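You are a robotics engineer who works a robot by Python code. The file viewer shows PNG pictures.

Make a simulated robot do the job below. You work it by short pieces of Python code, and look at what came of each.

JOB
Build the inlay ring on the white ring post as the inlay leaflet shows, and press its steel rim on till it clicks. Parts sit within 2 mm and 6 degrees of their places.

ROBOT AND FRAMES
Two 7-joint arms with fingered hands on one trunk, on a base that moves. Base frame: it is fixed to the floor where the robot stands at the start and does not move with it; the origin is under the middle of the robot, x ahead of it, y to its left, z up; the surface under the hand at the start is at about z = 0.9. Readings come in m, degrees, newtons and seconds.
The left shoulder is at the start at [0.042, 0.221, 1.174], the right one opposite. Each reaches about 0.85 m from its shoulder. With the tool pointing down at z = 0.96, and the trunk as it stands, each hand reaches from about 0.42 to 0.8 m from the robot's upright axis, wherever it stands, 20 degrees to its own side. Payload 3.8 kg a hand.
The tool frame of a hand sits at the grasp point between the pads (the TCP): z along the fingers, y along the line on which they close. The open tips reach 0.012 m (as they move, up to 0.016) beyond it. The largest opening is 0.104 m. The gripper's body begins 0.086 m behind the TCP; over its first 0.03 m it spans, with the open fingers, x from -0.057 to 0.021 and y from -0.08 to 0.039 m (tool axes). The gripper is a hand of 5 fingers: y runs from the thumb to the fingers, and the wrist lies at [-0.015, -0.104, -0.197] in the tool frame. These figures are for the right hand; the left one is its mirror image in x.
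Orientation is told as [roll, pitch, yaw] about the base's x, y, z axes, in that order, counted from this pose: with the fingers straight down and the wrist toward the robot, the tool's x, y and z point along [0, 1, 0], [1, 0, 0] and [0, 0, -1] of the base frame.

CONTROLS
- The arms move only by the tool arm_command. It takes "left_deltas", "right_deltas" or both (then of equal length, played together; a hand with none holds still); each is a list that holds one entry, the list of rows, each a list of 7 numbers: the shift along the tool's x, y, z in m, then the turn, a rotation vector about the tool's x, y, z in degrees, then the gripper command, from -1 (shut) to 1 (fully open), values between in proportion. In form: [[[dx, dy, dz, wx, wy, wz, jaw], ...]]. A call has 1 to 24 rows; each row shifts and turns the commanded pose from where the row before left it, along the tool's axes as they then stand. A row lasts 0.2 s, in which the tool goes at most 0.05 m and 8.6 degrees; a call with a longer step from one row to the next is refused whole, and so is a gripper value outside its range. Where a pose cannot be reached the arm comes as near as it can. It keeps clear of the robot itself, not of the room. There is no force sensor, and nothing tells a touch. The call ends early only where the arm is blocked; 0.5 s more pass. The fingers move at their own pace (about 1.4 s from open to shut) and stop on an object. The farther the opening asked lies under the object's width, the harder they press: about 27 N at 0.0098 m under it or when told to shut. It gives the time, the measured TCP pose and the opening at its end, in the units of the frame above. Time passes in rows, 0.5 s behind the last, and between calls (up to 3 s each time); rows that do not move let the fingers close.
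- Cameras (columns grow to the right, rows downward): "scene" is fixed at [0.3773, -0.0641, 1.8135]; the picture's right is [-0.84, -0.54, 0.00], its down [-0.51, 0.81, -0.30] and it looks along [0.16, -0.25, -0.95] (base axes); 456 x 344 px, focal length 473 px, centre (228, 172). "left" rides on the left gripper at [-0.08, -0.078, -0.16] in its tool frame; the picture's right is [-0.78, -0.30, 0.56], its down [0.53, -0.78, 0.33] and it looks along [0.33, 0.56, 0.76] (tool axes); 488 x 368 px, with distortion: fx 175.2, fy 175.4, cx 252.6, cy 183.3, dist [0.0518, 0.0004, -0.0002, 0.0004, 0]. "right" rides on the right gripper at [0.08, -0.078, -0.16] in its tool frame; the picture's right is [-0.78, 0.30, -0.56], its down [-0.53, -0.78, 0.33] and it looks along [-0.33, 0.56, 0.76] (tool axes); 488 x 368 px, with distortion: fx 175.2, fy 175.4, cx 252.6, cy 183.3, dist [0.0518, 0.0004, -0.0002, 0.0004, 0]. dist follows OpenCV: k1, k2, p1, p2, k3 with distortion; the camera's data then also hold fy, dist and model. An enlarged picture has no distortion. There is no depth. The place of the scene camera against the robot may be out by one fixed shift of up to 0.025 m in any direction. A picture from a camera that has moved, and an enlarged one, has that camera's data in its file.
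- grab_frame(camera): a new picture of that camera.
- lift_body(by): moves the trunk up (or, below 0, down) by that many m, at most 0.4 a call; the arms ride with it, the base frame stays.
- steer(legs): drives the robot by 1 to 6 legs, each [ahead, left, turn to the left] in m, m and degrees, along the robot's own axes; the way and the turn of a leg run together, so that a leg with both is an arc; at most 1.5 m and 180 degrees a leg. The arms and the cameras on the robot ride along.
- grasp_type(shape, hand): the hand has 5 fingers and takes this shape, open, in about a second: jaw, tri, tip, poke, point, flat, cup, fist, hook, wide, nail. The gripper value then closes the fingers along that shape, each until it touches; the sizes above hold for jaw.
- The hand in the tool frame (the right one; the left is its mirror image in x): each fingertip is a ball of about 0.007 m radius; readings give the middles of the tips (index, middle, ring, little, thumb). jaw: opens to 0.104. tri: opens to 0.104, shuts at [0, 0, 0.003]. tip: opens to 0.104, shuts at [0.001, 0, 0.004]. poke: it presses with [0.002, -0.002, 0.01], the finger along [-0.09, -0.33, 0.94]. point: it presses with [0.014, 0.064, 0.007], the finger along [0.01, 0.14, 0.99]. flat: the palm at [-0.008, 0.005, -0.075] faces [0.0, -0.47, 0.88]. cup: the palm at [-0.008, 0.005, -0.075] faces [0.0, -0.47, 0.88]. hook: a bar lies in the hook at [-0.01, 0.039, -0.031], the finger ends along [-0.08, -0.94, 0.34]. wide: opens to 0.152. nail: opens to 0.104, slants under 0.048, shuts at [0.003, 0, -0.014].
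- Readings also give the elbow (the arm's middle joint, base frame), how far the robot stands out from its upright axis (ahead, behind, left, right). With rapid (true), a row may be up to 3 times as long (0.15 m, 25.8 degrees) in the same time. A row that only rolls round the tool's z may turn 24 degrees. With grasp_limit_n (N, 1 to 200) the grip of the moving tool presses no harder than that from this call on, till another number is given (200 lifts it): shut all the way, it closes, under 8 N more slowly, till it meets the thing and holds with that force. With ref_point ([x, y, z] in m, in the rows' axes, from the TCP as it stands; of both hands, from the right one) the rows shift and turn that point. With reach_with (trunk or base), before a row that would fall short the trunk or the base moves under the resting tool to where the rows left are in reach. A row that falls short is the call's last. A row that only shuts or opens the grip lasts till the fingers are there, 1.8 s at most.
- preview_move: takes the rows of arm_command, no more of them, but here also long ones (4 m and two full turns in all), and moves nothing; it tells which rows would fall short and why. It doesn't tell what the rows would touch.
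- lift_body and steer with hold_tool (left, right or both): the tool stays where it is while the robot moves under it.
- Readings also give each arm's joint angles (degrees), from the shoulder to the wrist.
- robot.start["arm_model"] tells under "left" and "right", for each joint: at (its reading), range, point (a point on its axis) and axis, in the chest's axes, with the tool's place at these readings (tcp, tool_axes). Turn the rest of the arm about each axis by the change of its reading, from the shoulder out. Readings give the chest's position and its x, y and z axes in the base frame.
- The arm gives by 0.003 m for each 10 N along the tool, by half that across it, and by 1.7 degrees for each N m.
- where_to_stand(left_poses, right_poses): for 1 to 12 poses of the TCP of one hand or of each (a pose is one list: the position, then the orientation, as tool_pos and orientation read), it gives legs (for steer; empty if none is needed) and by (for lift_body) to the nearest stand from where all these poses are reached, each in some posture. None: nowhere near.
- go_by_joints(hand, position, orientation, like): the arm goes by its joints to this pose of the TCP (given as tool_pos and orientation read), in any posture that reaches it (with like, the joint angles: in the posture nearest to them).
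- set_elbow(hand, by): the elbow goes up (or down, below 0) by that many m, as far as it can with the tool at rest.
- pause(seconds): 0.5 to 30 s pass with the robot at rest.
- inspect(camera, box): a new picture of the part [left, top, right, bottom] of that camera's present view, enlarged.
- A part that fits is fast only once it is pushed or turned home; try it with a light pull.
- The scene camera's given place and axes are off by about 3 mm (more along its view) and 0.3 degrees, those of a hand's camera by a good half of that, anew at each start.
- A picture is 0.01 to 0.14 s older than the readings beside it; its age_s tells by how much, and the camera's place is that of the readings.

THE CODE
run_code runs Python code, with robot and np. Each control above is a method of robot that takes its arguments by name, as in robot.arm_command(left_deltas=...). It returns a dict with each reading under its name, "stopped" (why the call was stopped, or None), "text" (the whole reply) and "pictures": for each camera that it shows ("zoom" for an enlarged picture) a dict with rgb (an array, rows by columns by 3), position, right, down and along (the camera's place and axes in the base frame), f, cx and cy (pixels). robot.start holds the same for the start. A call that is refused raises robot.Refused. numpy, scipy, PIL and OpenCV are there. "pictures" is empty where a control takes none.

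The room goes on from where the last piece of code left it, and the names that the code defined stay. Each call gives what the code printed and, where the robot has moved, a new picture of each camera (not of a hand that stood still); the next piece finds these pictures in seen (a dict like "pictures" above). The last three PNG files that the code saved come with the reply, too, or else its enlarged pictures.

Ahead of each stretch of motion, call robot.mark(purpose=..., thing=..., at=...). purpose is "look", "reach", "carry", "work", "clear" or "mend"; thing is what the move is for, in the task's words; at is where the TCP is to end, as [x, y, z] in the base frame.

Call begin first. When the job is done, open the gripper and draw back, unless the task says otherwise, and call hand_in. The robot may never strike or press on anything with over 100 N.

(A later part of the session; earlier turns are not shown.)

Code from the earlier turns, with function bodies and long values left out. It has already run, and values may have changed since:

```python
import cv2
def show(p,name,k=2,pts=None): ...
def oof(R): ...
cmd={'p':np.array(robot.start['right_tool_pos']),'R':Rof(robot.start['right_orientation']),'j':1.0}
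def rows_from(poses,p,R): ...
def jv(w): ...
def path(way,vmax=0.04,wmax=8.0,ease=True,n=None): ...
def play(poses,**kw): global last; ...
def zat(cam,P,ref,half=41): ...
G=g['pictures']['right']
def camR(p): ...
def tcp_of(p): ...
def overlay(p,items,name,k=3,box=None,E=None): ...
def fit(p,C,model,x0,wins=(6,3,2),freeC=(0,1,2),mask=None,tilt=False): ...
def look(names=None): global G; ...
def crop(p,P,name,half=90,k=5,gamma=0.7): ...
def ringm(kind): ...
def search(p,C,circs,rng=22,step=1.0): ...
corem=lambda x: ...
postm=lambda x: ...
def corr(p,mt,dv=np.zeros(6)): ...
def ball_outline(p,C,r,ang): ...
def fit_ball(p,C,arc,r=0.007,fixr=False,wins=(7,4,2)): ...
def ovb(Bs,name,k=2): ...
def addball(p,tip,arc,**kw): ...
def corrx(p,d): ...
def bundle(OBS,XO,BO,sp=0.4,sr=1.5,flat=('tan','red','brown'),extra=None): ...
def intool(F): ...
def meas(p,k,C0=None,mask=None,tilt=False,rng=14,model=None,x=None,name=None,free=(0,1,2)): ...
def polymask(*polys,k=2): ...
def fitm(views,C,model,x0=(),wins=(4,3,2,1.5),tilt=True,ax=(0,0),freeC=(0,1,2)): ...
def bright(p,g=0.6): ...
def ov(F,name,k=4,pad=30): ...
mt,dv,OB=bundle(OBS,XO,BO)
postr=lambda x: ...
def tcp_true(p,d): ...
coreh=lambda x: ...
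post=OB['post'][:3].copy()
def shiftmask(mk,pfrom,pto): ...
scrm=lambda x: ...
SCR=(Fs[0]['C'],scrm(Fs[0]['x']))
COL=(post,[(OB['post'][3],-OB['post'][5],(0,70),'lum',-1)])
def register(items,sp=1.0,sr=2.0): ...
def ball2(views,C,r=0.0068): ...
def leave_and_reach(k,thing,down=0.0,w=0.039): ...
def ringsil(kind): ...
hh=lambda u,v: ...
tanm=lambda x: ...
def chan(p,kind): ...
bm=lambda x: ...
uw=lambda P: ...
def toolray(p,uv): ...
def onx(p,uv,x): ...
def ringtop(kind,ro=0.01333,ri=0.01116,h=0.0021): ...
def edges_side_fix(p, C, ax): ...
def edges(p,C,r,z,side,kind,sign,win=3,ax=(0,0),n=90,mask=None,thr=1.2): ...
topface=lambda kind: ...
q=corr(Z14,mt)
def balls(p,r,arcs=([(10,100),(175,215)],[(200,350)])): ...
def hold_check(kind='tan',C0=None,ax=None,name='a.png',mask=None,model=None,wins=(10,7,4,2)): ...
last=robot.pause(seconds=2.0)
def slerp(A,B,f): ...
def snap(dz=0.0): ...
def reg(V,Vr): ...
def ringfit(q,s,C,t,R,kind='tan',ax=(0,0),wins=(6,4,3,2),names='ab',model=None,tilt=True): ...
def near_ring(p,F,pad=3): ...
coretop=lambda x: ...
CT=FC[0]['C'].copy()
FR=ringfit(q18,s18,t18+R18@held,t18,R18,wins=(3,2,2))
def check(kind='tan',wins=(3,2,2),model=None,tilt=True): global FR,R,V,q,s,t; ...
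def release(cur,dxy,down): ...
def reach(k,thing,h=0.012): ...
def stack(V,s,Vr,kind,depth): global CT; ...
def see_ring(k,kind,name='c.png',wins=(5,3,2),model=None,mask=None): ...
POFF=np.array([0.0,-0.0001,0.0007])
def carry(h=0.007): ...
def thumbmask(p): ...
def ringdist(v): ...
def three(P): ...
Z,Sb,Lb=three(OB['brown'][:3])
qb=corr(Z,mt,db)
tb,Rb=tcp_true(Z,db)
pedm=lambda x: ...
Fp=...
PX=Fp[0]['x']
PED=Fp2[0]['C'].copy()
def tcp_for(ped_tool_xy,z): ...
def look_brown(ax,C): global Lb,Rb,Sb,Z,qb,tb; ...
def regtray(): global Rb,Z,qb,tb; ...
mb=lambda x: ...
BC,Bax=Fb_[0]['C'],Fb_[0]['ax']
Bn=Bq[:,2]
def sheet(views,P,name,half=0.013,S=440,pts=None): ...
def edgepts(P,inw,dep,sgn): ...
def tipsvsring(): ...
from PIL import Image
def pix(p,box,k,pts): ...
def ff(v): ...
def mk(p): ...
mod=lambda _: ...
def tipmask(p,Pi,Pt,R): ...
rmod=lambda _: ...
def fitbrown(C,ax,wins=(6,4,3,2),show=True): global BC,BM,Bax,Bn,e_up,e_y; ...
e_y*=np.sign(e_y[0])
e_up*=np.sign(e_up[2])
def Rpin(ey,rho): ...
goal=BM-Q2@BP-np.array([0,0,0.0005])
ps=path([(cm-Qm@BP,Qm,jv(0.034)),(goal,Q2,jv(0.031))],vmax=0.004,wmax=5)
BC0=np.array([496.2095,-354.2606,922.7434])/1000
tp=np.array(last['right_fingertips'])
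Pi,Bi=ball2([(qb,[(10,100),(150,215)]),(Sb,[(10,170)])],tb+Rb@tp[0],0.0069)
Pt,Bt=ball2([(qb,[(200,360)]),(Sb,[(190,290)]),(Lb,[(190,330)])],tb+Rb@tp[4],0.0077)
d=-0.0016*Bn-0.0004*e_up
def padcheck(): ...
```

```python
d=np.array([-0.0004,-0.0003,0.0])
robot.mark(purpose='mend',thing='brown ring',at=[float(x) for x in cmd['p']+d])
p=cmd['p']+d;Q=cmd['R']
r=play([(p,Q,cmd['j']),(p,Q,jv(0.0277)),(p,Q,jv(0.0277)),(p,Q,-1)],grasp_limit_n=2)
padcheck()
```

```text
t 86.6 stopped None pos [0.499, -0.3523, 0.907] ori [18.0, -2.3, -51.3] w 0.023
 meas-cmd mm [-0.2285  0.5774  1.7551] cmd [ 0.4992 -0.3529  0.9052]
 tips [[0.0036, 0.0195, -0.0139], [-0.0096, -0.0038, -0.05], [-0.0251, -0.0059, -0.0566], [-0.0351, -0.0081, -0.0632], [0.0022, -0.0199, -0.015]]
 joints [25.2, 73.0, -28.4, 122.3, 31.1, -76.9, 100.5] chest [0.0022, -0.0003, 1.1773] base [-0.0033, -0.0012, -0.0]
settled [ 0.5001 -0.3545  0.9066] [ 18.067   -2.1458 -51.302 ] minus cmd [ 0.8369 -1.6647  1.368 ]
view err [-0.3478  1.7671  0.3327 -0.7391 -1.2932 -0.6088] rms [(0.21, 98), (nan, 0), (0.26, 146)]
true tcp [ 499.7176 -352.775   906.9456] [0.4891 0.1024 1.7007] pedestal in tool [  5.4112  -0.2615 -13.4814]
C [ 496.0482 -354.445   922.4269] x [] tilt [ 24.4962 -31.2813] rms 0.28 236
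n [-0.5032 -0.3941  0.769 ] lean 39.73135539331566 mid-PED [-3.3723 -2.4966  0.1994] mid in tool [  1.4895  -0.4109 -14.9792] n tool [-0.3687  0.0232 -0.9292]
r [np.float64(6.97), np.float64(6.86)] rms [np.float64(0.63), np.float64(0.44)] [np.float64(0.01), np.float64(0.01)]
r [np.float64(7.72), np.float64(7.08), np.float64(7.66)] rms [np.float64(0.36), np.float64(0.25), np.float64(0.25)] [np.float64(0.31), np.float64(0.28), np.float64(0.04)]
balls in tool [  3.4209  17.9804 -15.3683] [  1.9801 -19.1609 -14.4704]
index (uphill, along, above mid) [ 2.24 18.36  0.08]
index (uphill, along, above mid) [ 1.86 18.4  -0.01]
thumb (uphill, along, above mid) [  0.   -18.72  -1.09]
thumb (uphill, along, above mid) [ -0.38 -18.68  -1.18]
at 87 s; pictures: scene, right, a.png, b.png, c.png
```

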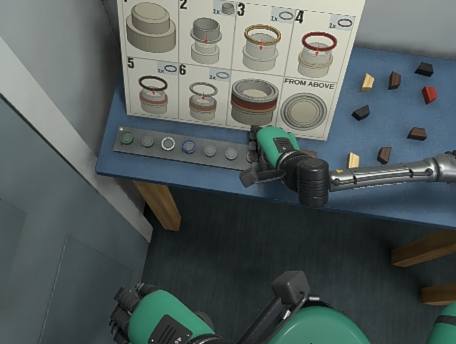

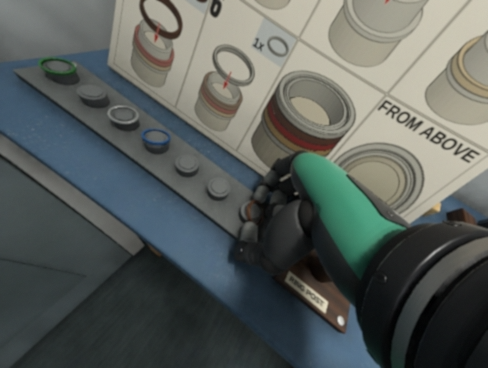

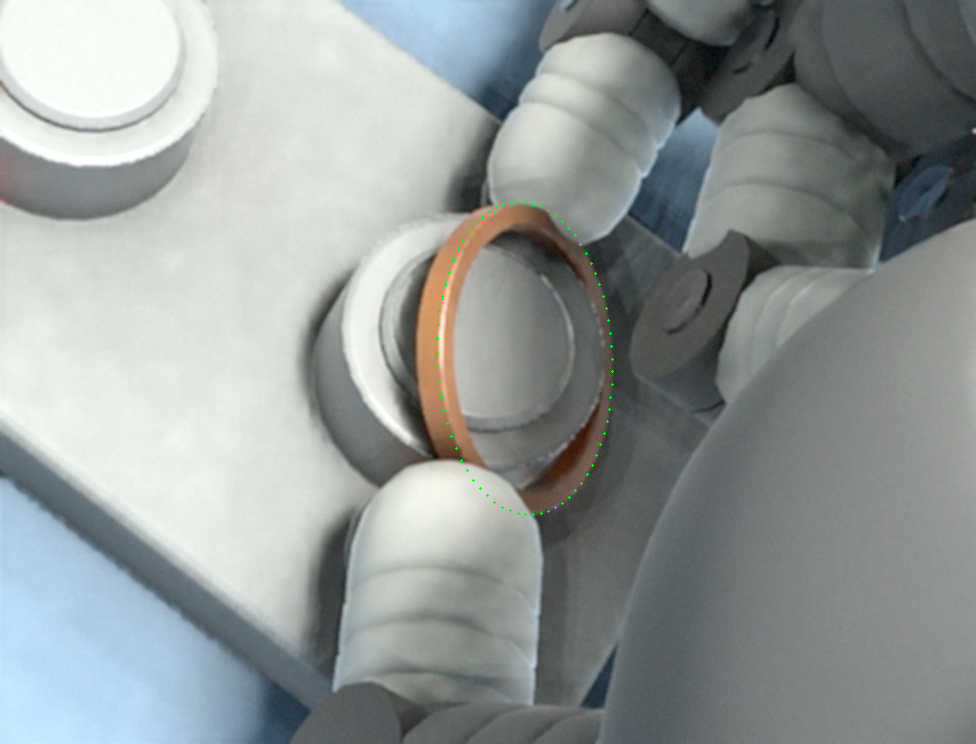

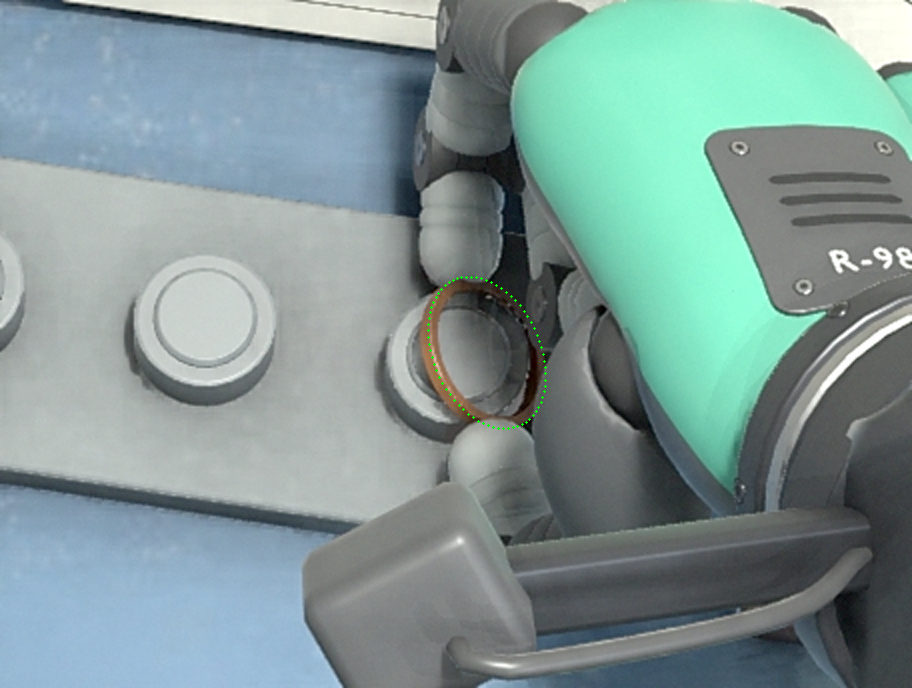

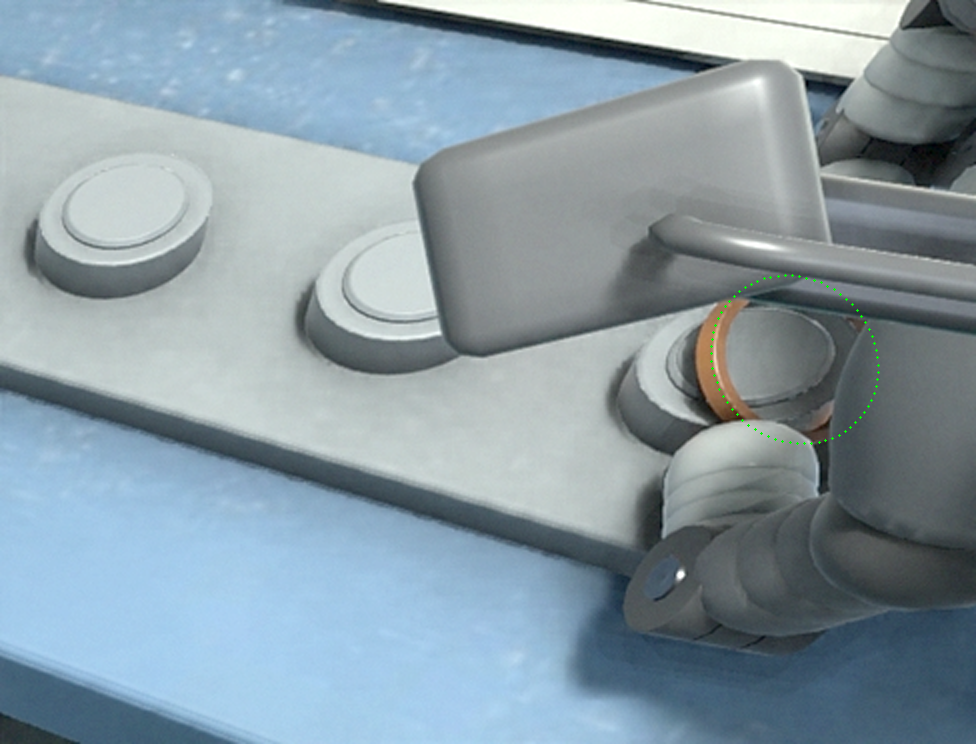

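```python
hm=Rb.T@(BM-tb);hn=Rb.T@Bn;print(hm,hn)
def Rlevel(hn,yaw):
    """hand orientation that makes the tool-frame normal hn point up, tool y at azimuth yaw"""
    y=np.array([0,1.,0]);y=y-hn*(y@hn);y/=np.linalg.norm(y);T=np.stack([y,hn,np.cross(y,hn)],1)
    Y=np.array([np.cos(np.radians(yaw)),np.sin(np.radians(yaw)),0]);Zz=np.array([0,0,1.]);W=np.stack([Y,Zz,np.cross(Y,Zz)],1)
    return W@T.T
def cpath(way,ref,**kw):
    """way: (position of the tool-frame point ref, R, jaw)"""
    p0=cmd['p'].copy();cmd['p']=p0+cmd['R']@ref
    try: ps=path(way,**kw)
    finally: cmd['p']=p0
    return [(p-R@ref,R,j) for p,R,j in ps]
for yw in (-51,-30,-10,0):
    Ql=Rlevel(hn,yw);print(yw,oof(Ql))
    c0=cmd['p']+cmd['R']@hm
    ps=cpath([(c0+0.004*Bn,slerp(cmd['R'],Rlevel(hn,-45),0.2),-1),(PED+[0,0,0.006],Rlevel(hn,-45),-1),(PED+[0,0,0.03],Rlevel(hn,-45),-1),(CT+[0,0,0.012],Ql,-1)],hm,vmax=0.03,wmax=7)
    print(len(ps),robot.preview_move(right_deltas=[rows_from(ps,cmd['p'],cmd['R'])])['text'])
```

```text
[ 0.0015 -0.0004 -0.015 ] [-0.3687  0.0232 -0.9292]
-51 [-21.6432  -1.3292 -51.    ]
13 every row is in reach
right fingertips at the last pose, as now bent (base frame): [[0.429, -0.401, 0.972], [0.416, -0.381, 1.009], [0.404, -0.386, 1.021], [0.397, -0.39, 1.031], [0.404, -0.371, 0.972]]
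-30 [-21.6432  -1.3292 -30.    ]
13 every row is in reach
right fingertips at the last pose, as now bent (base frame): [[0.434, -0.395, 0.972], [0.414, -0.382, 1.009], [0.405, -0.391, 1.021], [0.4, -0.397, 1.031], [0.4, -0.376, 0.972]]
-10 [-21.6432  -1.3292 -10.    ]
15 every row is in reach
right fingertips at the last pose, as now bent (base frame): [[0.436, -0.389, 0.972], [0.413, -0.383, 1.009], [0.407, -0.394, 1.021], [0.405, -0.402, 1.031], [0.397, -0.383, 0.972]]
0 [-21.6432  -1.3292   0.    ]
17 every row is in reach
right fingertips at the last pose, as now bent (base frame): [[0.436, -0.386, 0.972], [0.412, -0.384, 1.009], [0.409, -0.396, 1.021], [0.407, -0.404, 1.031], [0.397, -0.386, 0.972]]
at 87 s; pictures: scene
```

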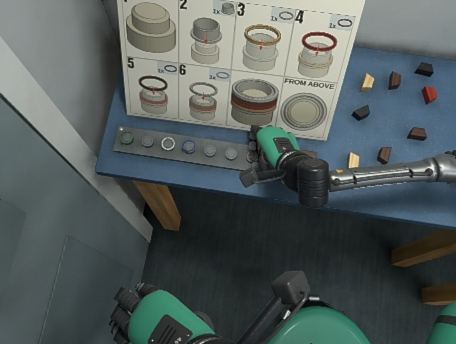

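```python
Ql=Rlevel(hn,-42);c0=cmd['p']+cmd['R']@hm;off=c0-BM
dh=(BM-PED)*[1,1,0];dh/=np.linalg.norm(dh)
way=[(PED+off+0.0052*dh+[0,0,0.0028],slerp(cmd['R'],Ql,0.12),-1),(PED+off+0.0042*dh+[0,0,0.005],slerp(cmd['R'],Ql,0.6),-1),(PED+off+[0,0,0.006],Ql,-1)]
ps=cpath(way,hm,vmax=0.0025,wmax=6)
robot.mark(purpose='carry',thing='brown ring',at=[float(x) for x in ps[-1][0]])
r=play(ps)
look_brown(None,None)
F=fitbrown(tb+Rb@hm+[0,0,0.00105],(0,0),wins=(8,5,3,2),show=False)
for p,n in ((qb,'a'),(Sb,'b'),(Lb,'c')): overlay(bright(p,0.7),[(BC,0.01333,0,Bax)],n+'.png',2)
```

```text
t 88.7 stopped None pos [0.4961, -0.3571, 0.9141] ori [-21.5, -1.1, -41.9] w 0.023
 meas-cmd mm [0.736  0.103  1.7389] cmd [ 0.4954 -0.3572  0.9124]
 tips [[0.002, 0.0189, -0.0151], [-0.0096, -0.0038, -0.05], [-0.025, -0.007, -0.058], [-0.0363, -0.008, -0.0633], [0.0022, -0.0199, -0.015]]
 joints [51.6, 51.9, -47.0, 106.5, 22.4, -111.7, 63.8] chest [0.0023, -0.0002, 1.1773] base [-0.0033, -0.0012, -0.0]
settled [ 0.4946 -0.3575  0.9134] [-21.6602  -0.9378 -42.1119] minus cmd [-0.7894 -0.3434  1.0733]
view err [ 0.6946 -0.0311  0.9772  0.8392 -2.2448  0.476 ] rms [(0.33, 60), (0.28, 32), (0.81, 151)]
true tcp [ 495.2692 -357.5775  914.4116] [-0.0948 -0.3745  2.0505] pedestal in tool [ 4.5128 -0.4549 -9.3254]
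C [ 498.9961 -353.7121  927.545 ] x [] tilt [-1.092   0.9716] rms 0.15 99
n [0.017  0.0191 0.9997] lean 1.461638726199485 mid-PED [-0.9706 -2.1975  5.0754] mid in tool [  0.5325   0.3862 -13.1958] n tool [-0.3432  0.0173 -0.9391]
at 89 s; pictures: scene, right, a.png, b.png, c.png
```

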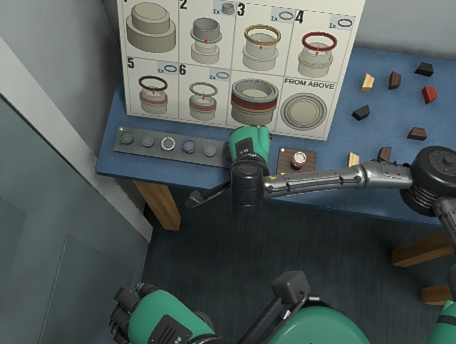

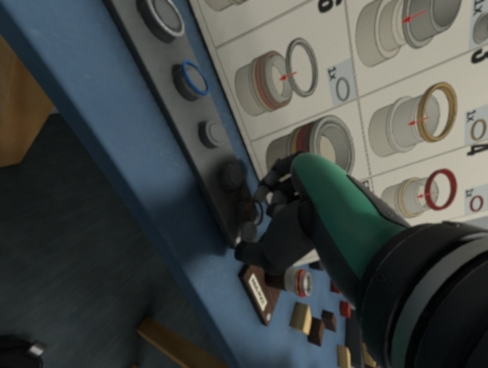

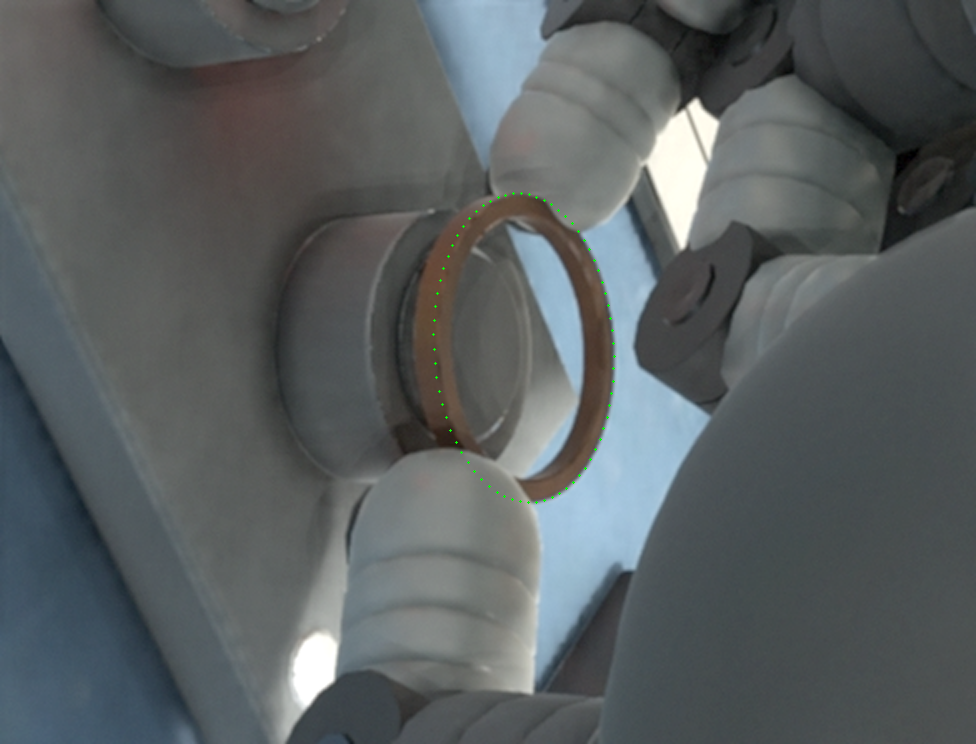

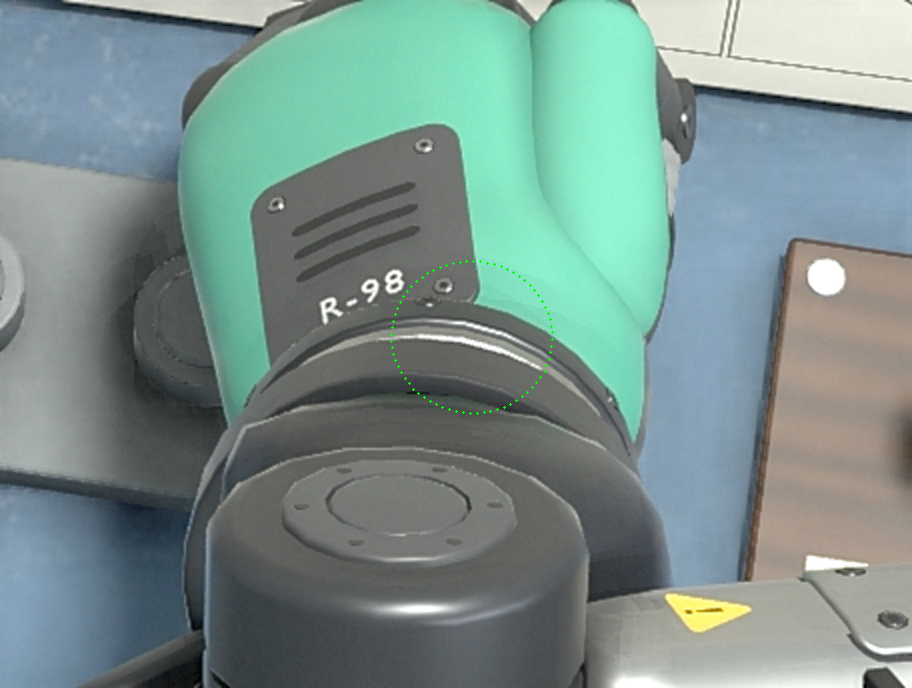

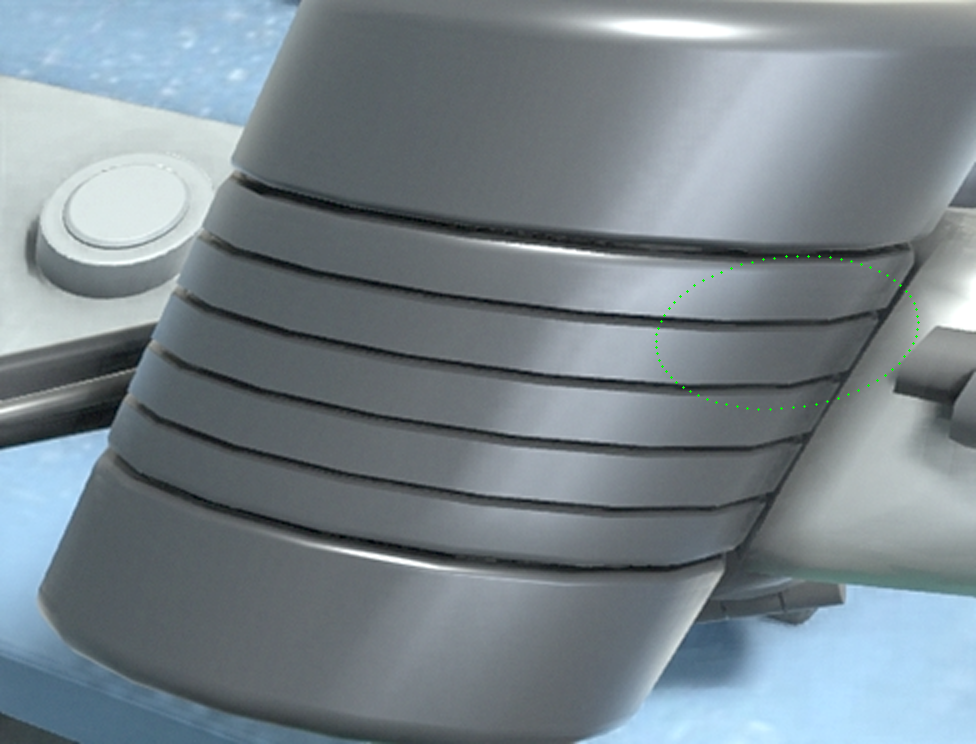

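```python
Z0=Z
Qp=Rlevel(hn,-10);c0=cmd['p']+cmd['R']@hm
print(POFF)
offp=np.array([0,0,-0.0012])
hov=CT+[0,0,0.0075]+offp;dd=hov-c0;L=np.linalg.norm(dd[:2]);zt=CT[2]+0.016
m1=c0+[0,0,0.014];m2=c0+0.4*dd;m2[2]=zt;m3=hov-dd*(0.006/L);m3[2]=zt-0.002
ps=cpath([(m1,cmd['R'],-1),(m2,slerp(cmd['R'],Qp,0.5),-1),(m3,Qp,-1),(hov,Qp,-1)],hm,vmax=0.016,wmax=5)
robot.mark(purpose='carry',thing='brown ring',at=[float(x) for x in ps[-1][0]])
r=play(ps)
look();t,R=tcp_of(G)
V=zat('right',t+R@hm-[0,0,0.008],G)
show(bright(V,0.7),'a.png',2) if False else Image.fromarray(cv2.resize(bright(V,0.7)['rgb'],None,fx=2,fy=2,interpolation=cv2.INTER_CUBIC)).save('a.png')
print(COL,SCR)
```

```text
[ 0.     -0.0001  0.0007]
t 91.0 stopped None pos [0.4158, -0.3932, 0.9522] ori [-21.9, -1.4, -9.9] w 0.023
 meas-cmd mm [0.0321 0.9657 0.482 ] cmd [ 0.4158 -0.3942  0.9517]
 tips [[0.002, 0.0189, -0.0151], [-0.0096, -0.0038, -0.05], [-0.025, -0.007, -0.058], [-0.0363, -0.008, -0.0633], [0.0022, -0.0199, -0.015]]
 joints [35.9, 94.6, -37.7, 134.9, 43.1, -75.6, 54.5] chest [0.0022, -0.0003, 1.1773] base [-0.0033, -0.0012, -0.0]
settled [ 0.4177 -0.395   0.9531] [-21.8784  -1.2377 -10.0277] minus cmd [ 1.8893 -0.863   1.35  ]
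(array([ 0.4166, -0.3874,  0.946 ]), [(np.float64(0.012175205009085166), np.float64(-0.009871827784852592), (0, 70), 'lum', -1)]) (array([ 0.456 , -0.4008,  0.9107]), [(np.float64(0.003289485763043921), 0, 'all', 'lum', -1)])
at 91 s; pictures: scene, right, a.png
```

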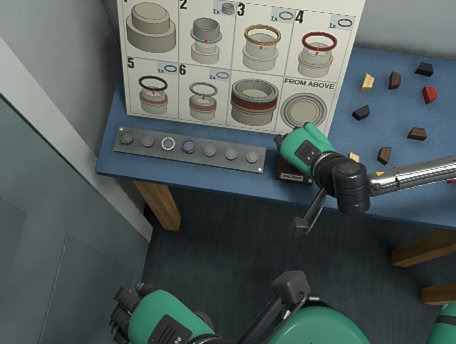

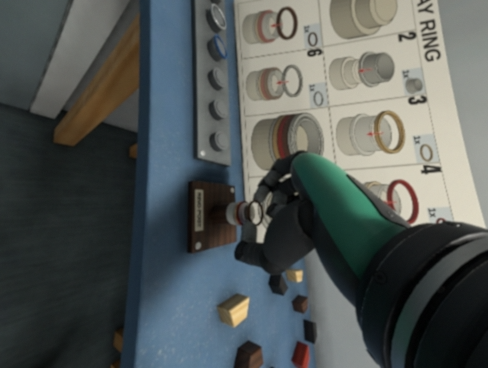

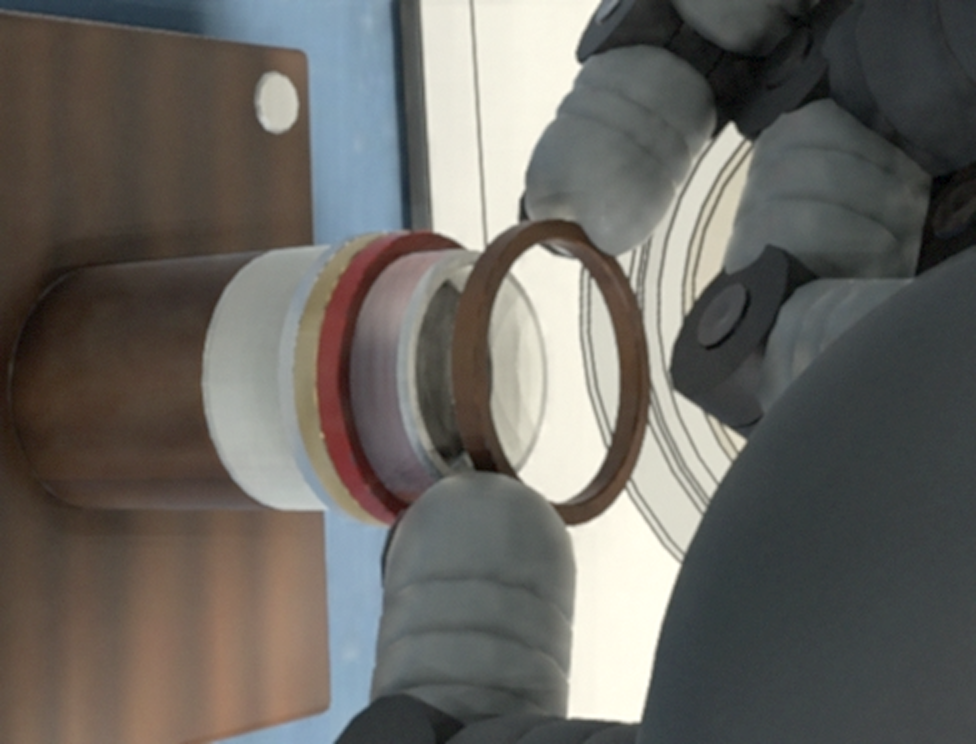

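```python
PEDR=Fp[0]['C'].copy()
def postreg(kind='red',show=True):
    global V,q,t,R,FR,d_
    look();t,R=tcp_of(G)
    V=zat('right',CT-[0,0,0.002],G);Vs=zat('right',OB['steel'][:3],G);Vp=zat('right',(PED+PEDR)/2,G)
    d_=register([(V,COL,thumbmask(V)),(V,SCR,None),(Vs,'steel',None),(Vp,(PEDR,pedm(PX)),None),(Vp,(PED,pedm(PX)),None)])
    t,R=tcp_true(V,d_);q=corr(V,mt,d_)
    print('true tcp',t*1000,(t-cmd['p'])*1000,oof(R))
    print('ring mid - core top by hand pose',(t+R@hm-CT)*1000,'normal',np.degrees(R@hn)[:2])
    if show: overlay(bright(q,0.7),[(CT,0.0105,0),(CT,0.00934,0),(post,0.012175,-0.00987),(t+R@hm,0.01333,0.00105),(t+R@hm,0.01116,0.00105),(CT,0.01333,-0.0066)],'a.png',4,box=(80,80,360,300))
postreg()
tp=np.array(last['right_fingertips']);mk_=tipmask(q,t+R@tp[0],t+R@tp[4],R)
m2_=lambda _:[(0.01333,0,(100,180),'rgb',0),(0.01116,0,(0,70),'rgb',0),(0.01333,-0.00205,(0,70),'rgb',0),(0.01116,-0.00205,(115,180),'rgb',0)]
FR=fitm([(q,mk_)],t+R@hm+[0,0,0.00105],m2_,wins=(4,3,2,2));ov(FR[0],'b.png',5)
print('ring top - CT',(FR[0]['C']-CT)*1000,'mid in tool',R.T@(FR[0]['C']-[0,0,0.00105]-t)*1000)
FC=fitm([(q,mk_)],CT,lambda _:[(0.00934,0,(0,70),'rgb',0),(0.0105,0,(130,180),'rgb',0),(0.01333,-0.0088,(0,70),'red',-1)],wins=(3,2,2),tilt=False,freeC=(0,1));ov(FC[0],'c.png',5)
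print((FC[0]['C']-CT)*1000, 'sight',(CT-q['position'])/np.linalg.norm(CT-q['position']))
```

```text
settled [ 0.4177 -0.395   0.9531] [-21.8784  -1.2377 -10.0277] minus cmd [ 1.8893 -0.863   1.35  ]
view err [-1.5068 -0.1078 -0.594   1.4883 -5.122   2.2416] rms [(0.16, 35), (0.27, 77), (0.99, 112), (0.51, 97), (0.46, 106)]
true tcp [ 416.1504 -395.1365  952.474 ] [ 0.3825 -0.9708  0.756 ] [-21.7436  -1.5119  -9.9025]
ring mid - core top by hand pose [ 0.333  -0.9396  7.0415] normal [-0.1627  0.1304]
C [ 417.4    -390.7231  965.1258] x [] tilt [-2.0177 -1.1527] rms 0.62 113
ring top - CT [ 1.1424 -3.4869  6.3471] mid in tool [ -0.0539   0.778  -12.4512]
C [ 415.9967 -387.0512  958.7787] x [] tilt [0. 0.] rms 0.55 59
[-0.2609  0.1851  0.    ] sight [ 0.3108 -0.7412 -0.595 ]
at 91 s; pictures: a.png, b.png, c.png
```

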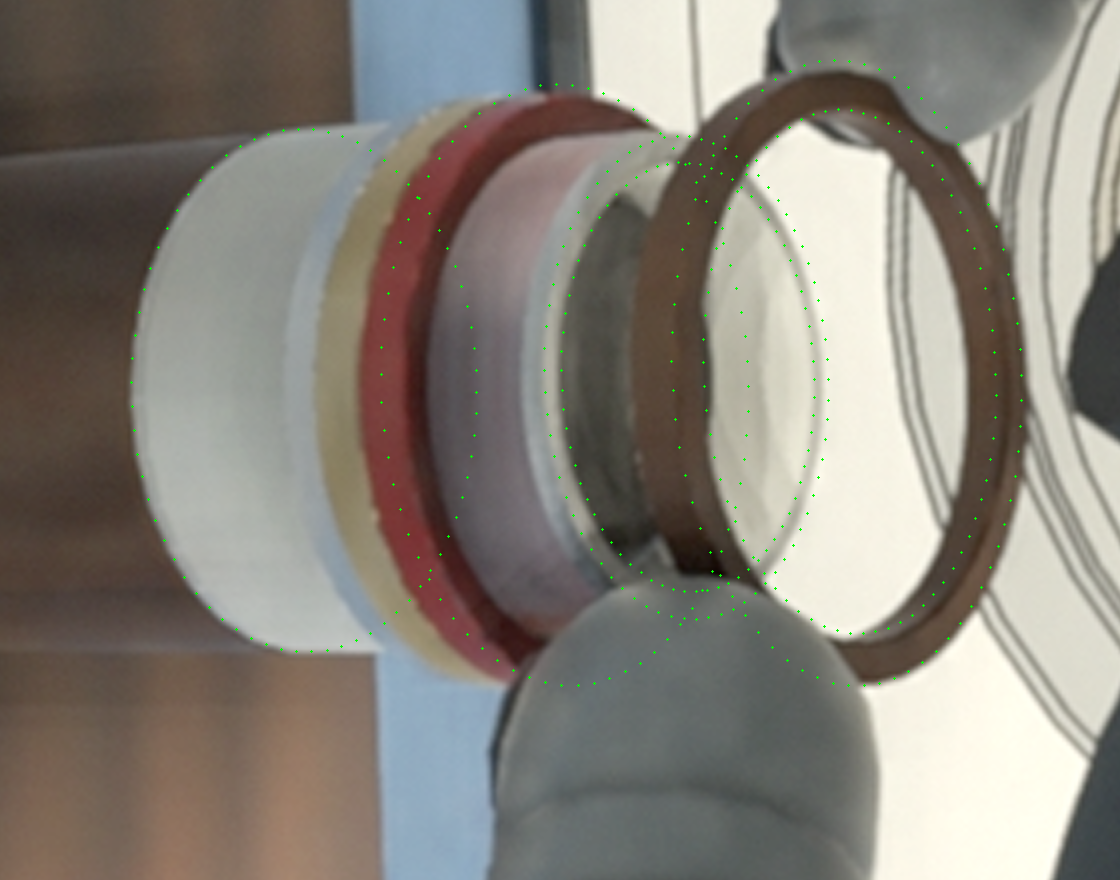

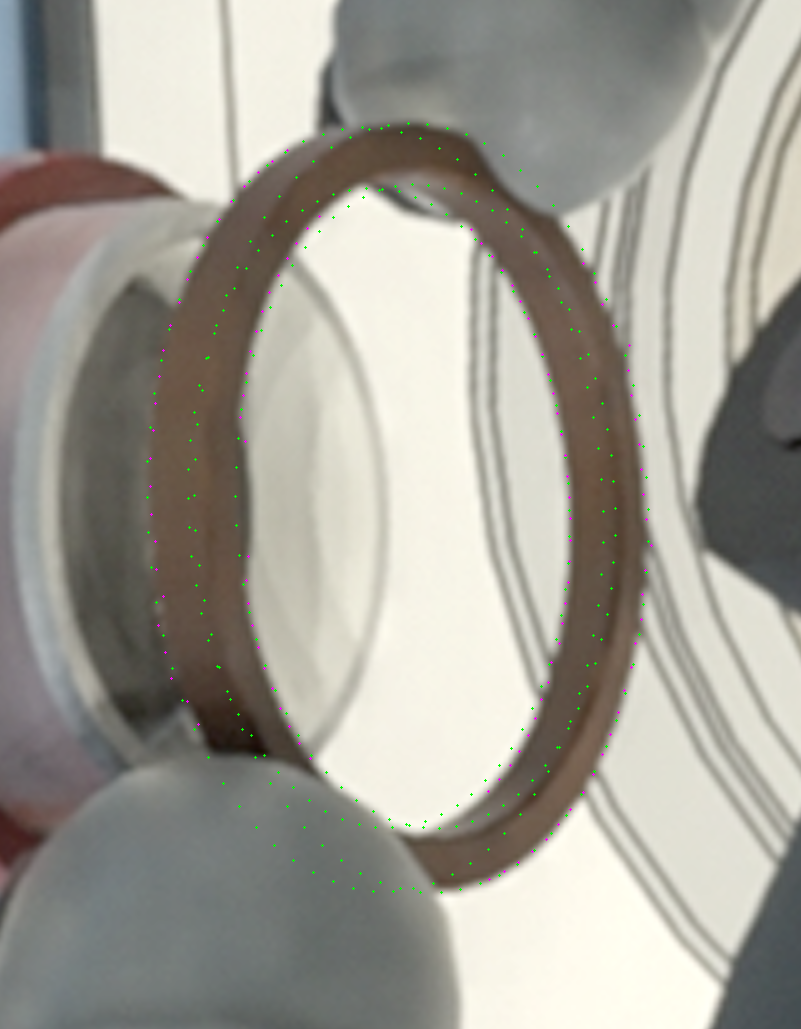

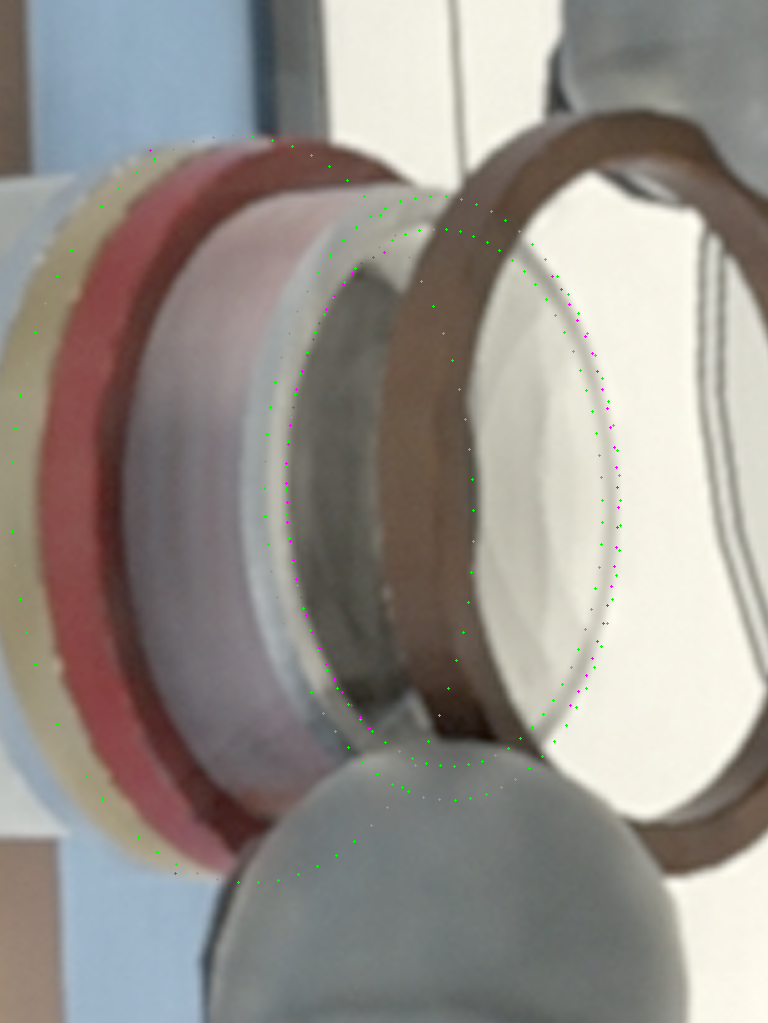

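```python
print(OB.keys(),PX)
Vs=zat('right',OB['steel'][:3],G);Vp=zat('right',(PED+PEDR)/2,G)
V2=zat('right',post+[-0.02,0.015,-0.035],G)
overlay(bright(corr(Vs,mt,d_),0.7),[(OB['steel'][:3],0.01305,0)],'a.png',2)
overlay(bright(corr(Vp,mt,d_),0.7),[(PED,0.0119,0),(PEDR,0.0119,0)],'b.png',2)
Image.fromarray(cv2.resize(bright(V2,0.7)['rgb'],None,fx=2,fy=2,interpolation=cv2.INTER_CUBIC)).save('c.png')
for items in ([(V,COL,thumbmask(V)),(V,SCR,None)],[(V,COL,thumbmask(V)),(V,SCR,None),(Vp,(PEDR,pedm(PX)),None),(Vp,(PED,pedm(PX)),None)],[(V,COL,thumbmask(V)),(Vp,(PED,pedm(PX)),None)]):
    d=register(items);t1,R1=tcp_true(V,d);print('   ',(t1+R1@hm-CT)*1000)
```

```text
dict_keys(['brown', 'core', 'post', 'red', 'steel', 'tan']) [0.0119 0.0079 0.0014]
view err [-1.652   0.4968 -0.001  -0.199  -1.4397  0.2663] rms [(0.14, 35), (0.19, 75)]
    [ 0.2508 -0.3134  7.621 ]
view err [-1.506   0.1386 -0.3538  0.6996 -2.4892 -0.2109] rms [(0.25, 35), (0.36, 76), (0.33, 93), (0.51, 107)]
    [ 0.3861 -0.6838  7.275 ]
view err [-1.6031  0.2623 -0.2373  0.5551 -2.0321 -2.1718] rms [(0.13, 35), (0.28, 110)]
    [ 0.3088 -0.5593  7.3903]
at 91 s; pictures: a.png, b.png, c.png
```

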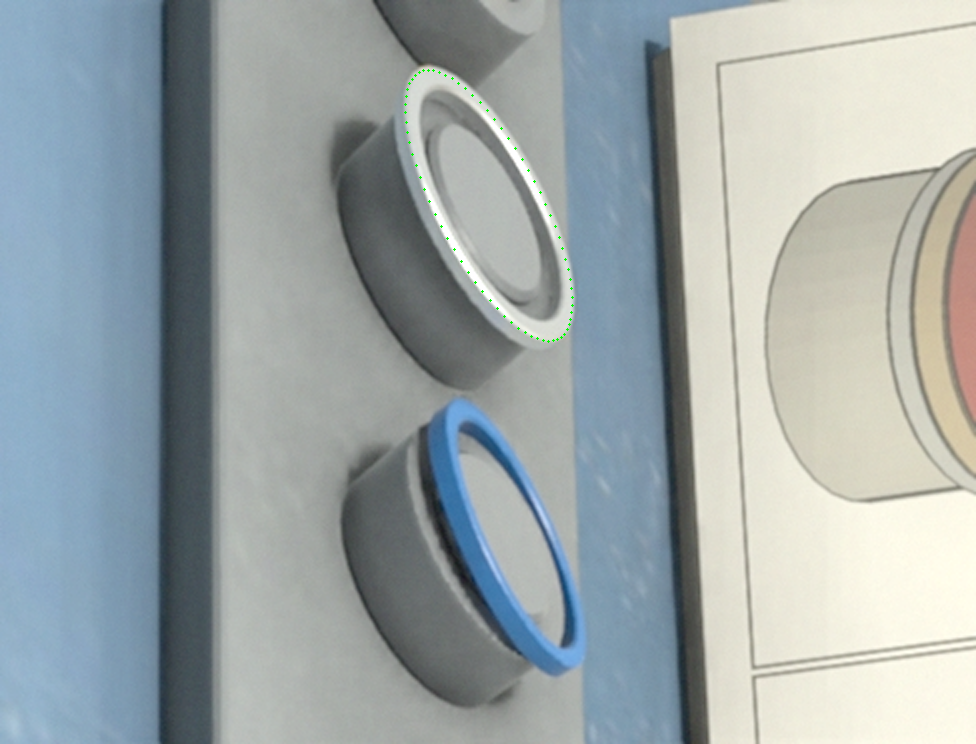

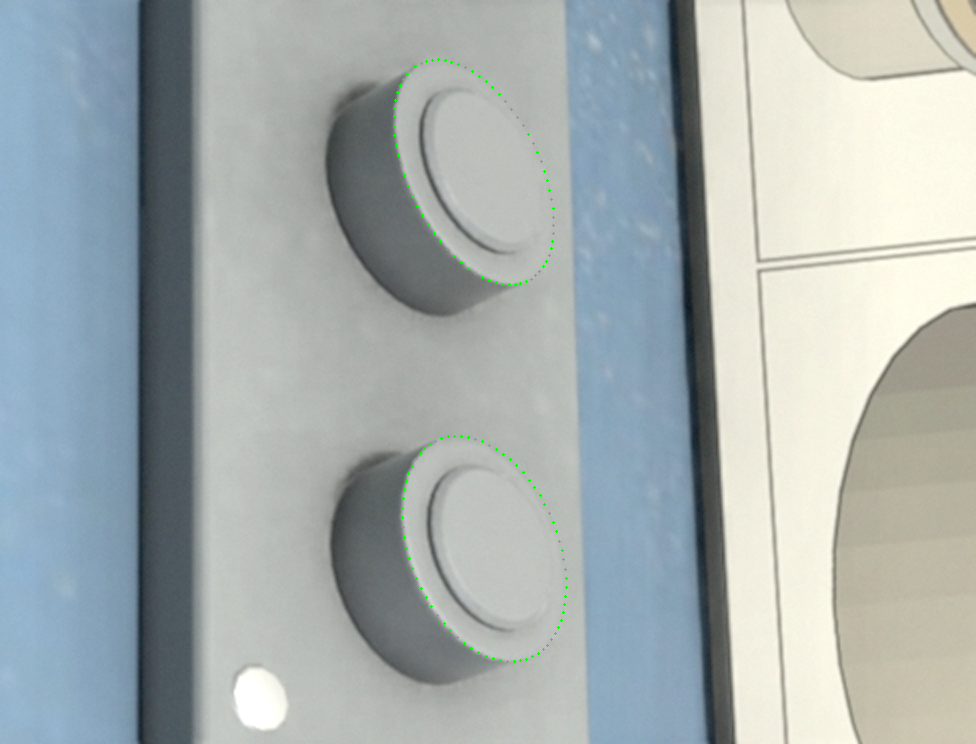

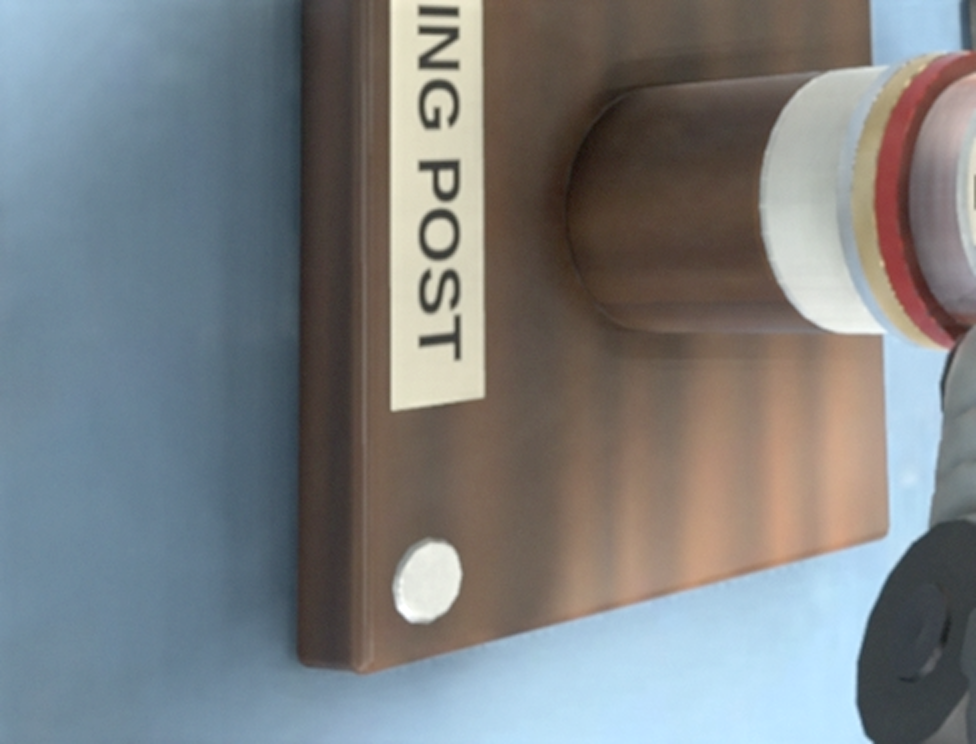

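```python
def postreg(kind='red',show=True):
    global V,q,t,R,FR,d_
    look();t,R=tcp_of(G)
    V=zat('right',CT-[0,0,0.002],G);Vp=zat('right',(PED+PEDR)/2,G)
    d_=register([(V,COL,thumbmask(V)),(V,SCR,None),(Vp,(PED,pedm(PX)),None),(Vp,(PEDR,pedm(PX)),None)])
    t,R=tcp_true(V,d_);q=corr(V,mt,d_)
    print('true tcp',t*1000,(t-cmd['p'])*1000,oof(R))
    print('ring mid - core top by hand pose',(t+R@hm-CT)*1000,'normal',np.degrees(R@hn)[:2])
    if show: overlay(bright(q,0.7),[(CT,0.0105,0),(t+R@hm,0.01333,0.00105),(t+R@hm,0.01116,0.00105)],'a.png',4,box=(80,80,360,300))
d=np.array([-0.00055,0.0008,-0.0053]);p0=cmd['p'].copy();Q=cmd['R']
robot.mark(purpose='carry',thing='brown ring',at=[float(x) for x in p0+d])
r=play([(p0+d*[0.7,0.7,0.35],Q,-1),(p0+d*[1,1,0.7],Q,-1),(p0+d,Q,-1)])
postreg()
```

```text
t 92.1 stopped None pos [0.4156, -0.3927, 0.9487] ori [-21.8, -1.4, -9.9] w 0.0222
 meas-cmd mm [0.3821 0.6657 2.282 ] cmd [ 0.4152 -0.3934  0.9464]
 tips [[0.0017, 0.0189, -0.013], [-0.0091, -0.0044, -0.0517], [-0.0246, -0.0059, -0.0594], [-0.0369, -0.0067, -0.0649], [0.0017, -0.0191, -0.0146]]
 joints [35.4, 94.2, -38.1, 134.9, 42.2, -75.4, 55.1] chest [0.0021, -0.0003, 1.1773] base [-0.0033, -0.0012, -0.0]
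settled [ 0.4157 -0.3933  0.9483] [-21.8278  -1.3145 -10.1205] minus cmd [0.4765 0.0209 1.8399]
view err [ 0.0481 -0.7709 -0.5835  0.9452 -1.5659  1.3687] rms [(0.16, 35), (0.17, 76), (0.52, 105), (0.39, 105)]
true tcp [ 415.7424 -394.1158  947.6744] [ 0.5245 -0.75    1.2564] [-21.7587  -1.3934 -10.0437]
ring mid - core top by hand pose [-0.0299  0.0787  2.2416] normal [-0.043   0.1249]
at 92 s; pictures: scene, right, a.png
```

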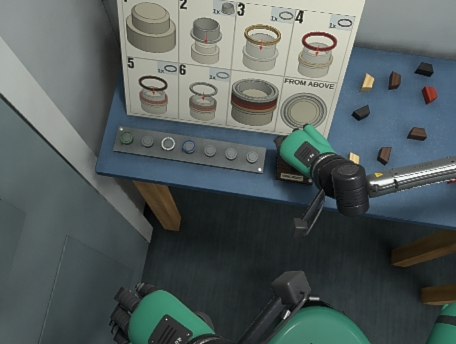

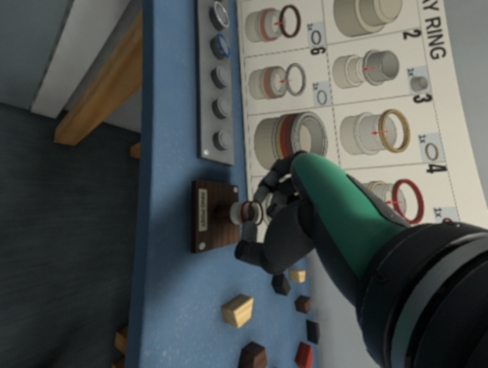

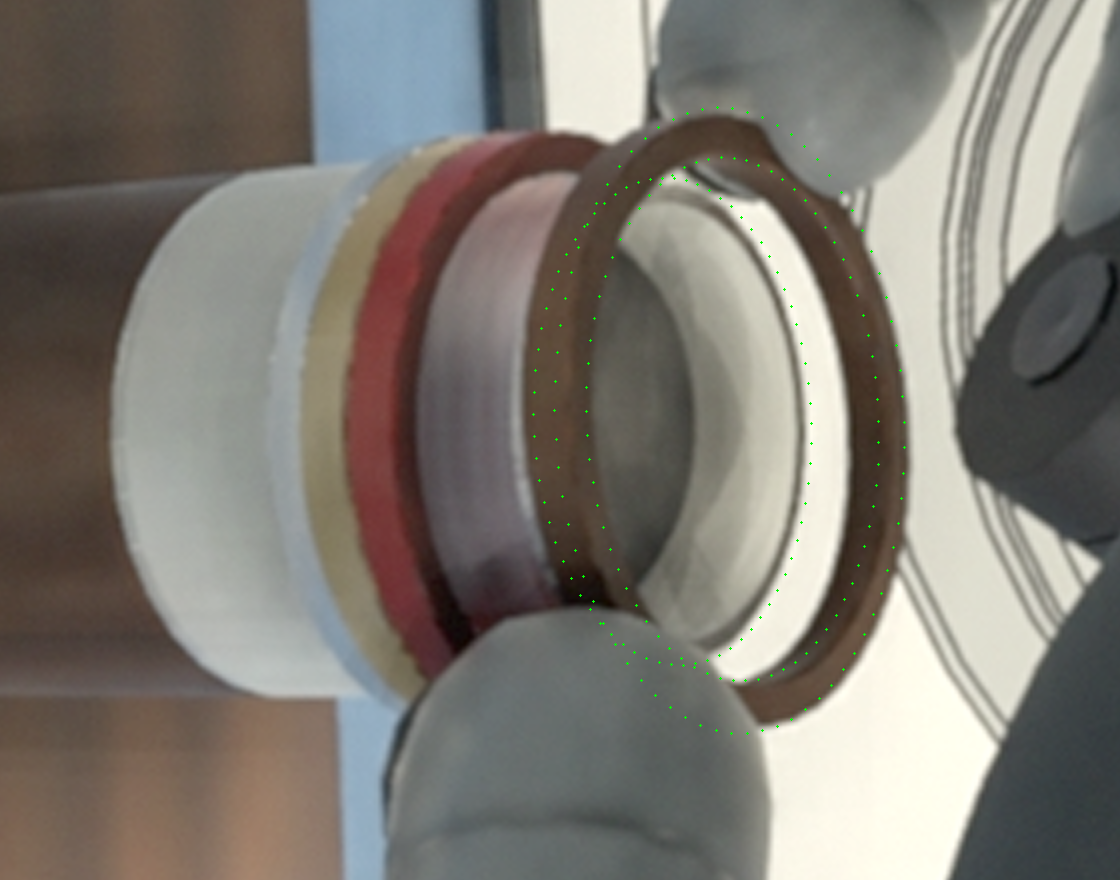

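```python
d=np.array([-0.00015,0.0,-0.003]);p0=cmd['p'].copy();Q=cmd['R']
robot.mark(purpose='carry',thing='brown ring',at=[float(x) for x in p0+d])
r=play([(p0+d*[1,1,f],Q,-1) for f in (0.25,0.45,0.65,0.82,1)])
postreg()
```

```text
t 93.2 stopped None pos [0.4166, -0.3934, 0.946] ori [-21.8, -1.4, -9.9] w 0.0222
 meas-cmd mm [ 1.5321 -0.0343  2.582 ] cmd [ 0.4151 -0.3934  0.9434]
 tips [[0.0017, 0.0189, -0.013], [-0.0091, -0.0044, -0.0517], [-0.0246, -0.0059, -0.0594], [-0.0369, -0.0067, -0.0649], [0.0017, -0.0191, -0.0146]]
 joints [35.2, 94.1, -38.3, 134.8, 41.7, -75.3, 55.3] chest [0.0021, -0.0003, 1.1773] base [-0.0033, -0.0012, -0.0]
settled [ 0.4164 -0.393   0.9458] [-21.7824  -1.305  -10.1044] minus cmd [1.3675 0.3317 2.4203]
view err [-0.6994 -1.179  -0.4959 -0.2026 -1.3617  0.3667] rms [(0.22, 35), (0.25, 75), (0.49, 107), (0.37, 103)]
true tcp [ 415.7359 -394.213   945.3424] [ 0.668  -0.8473  1.9244] [-21.7802  -1.3839 -10.0834]
ring mid - core top by hand pose [-0.0284 -0.0144 -0.0929] normal [-0.0298  0.1444]
at 93 s; pictures: scene, a.png
```

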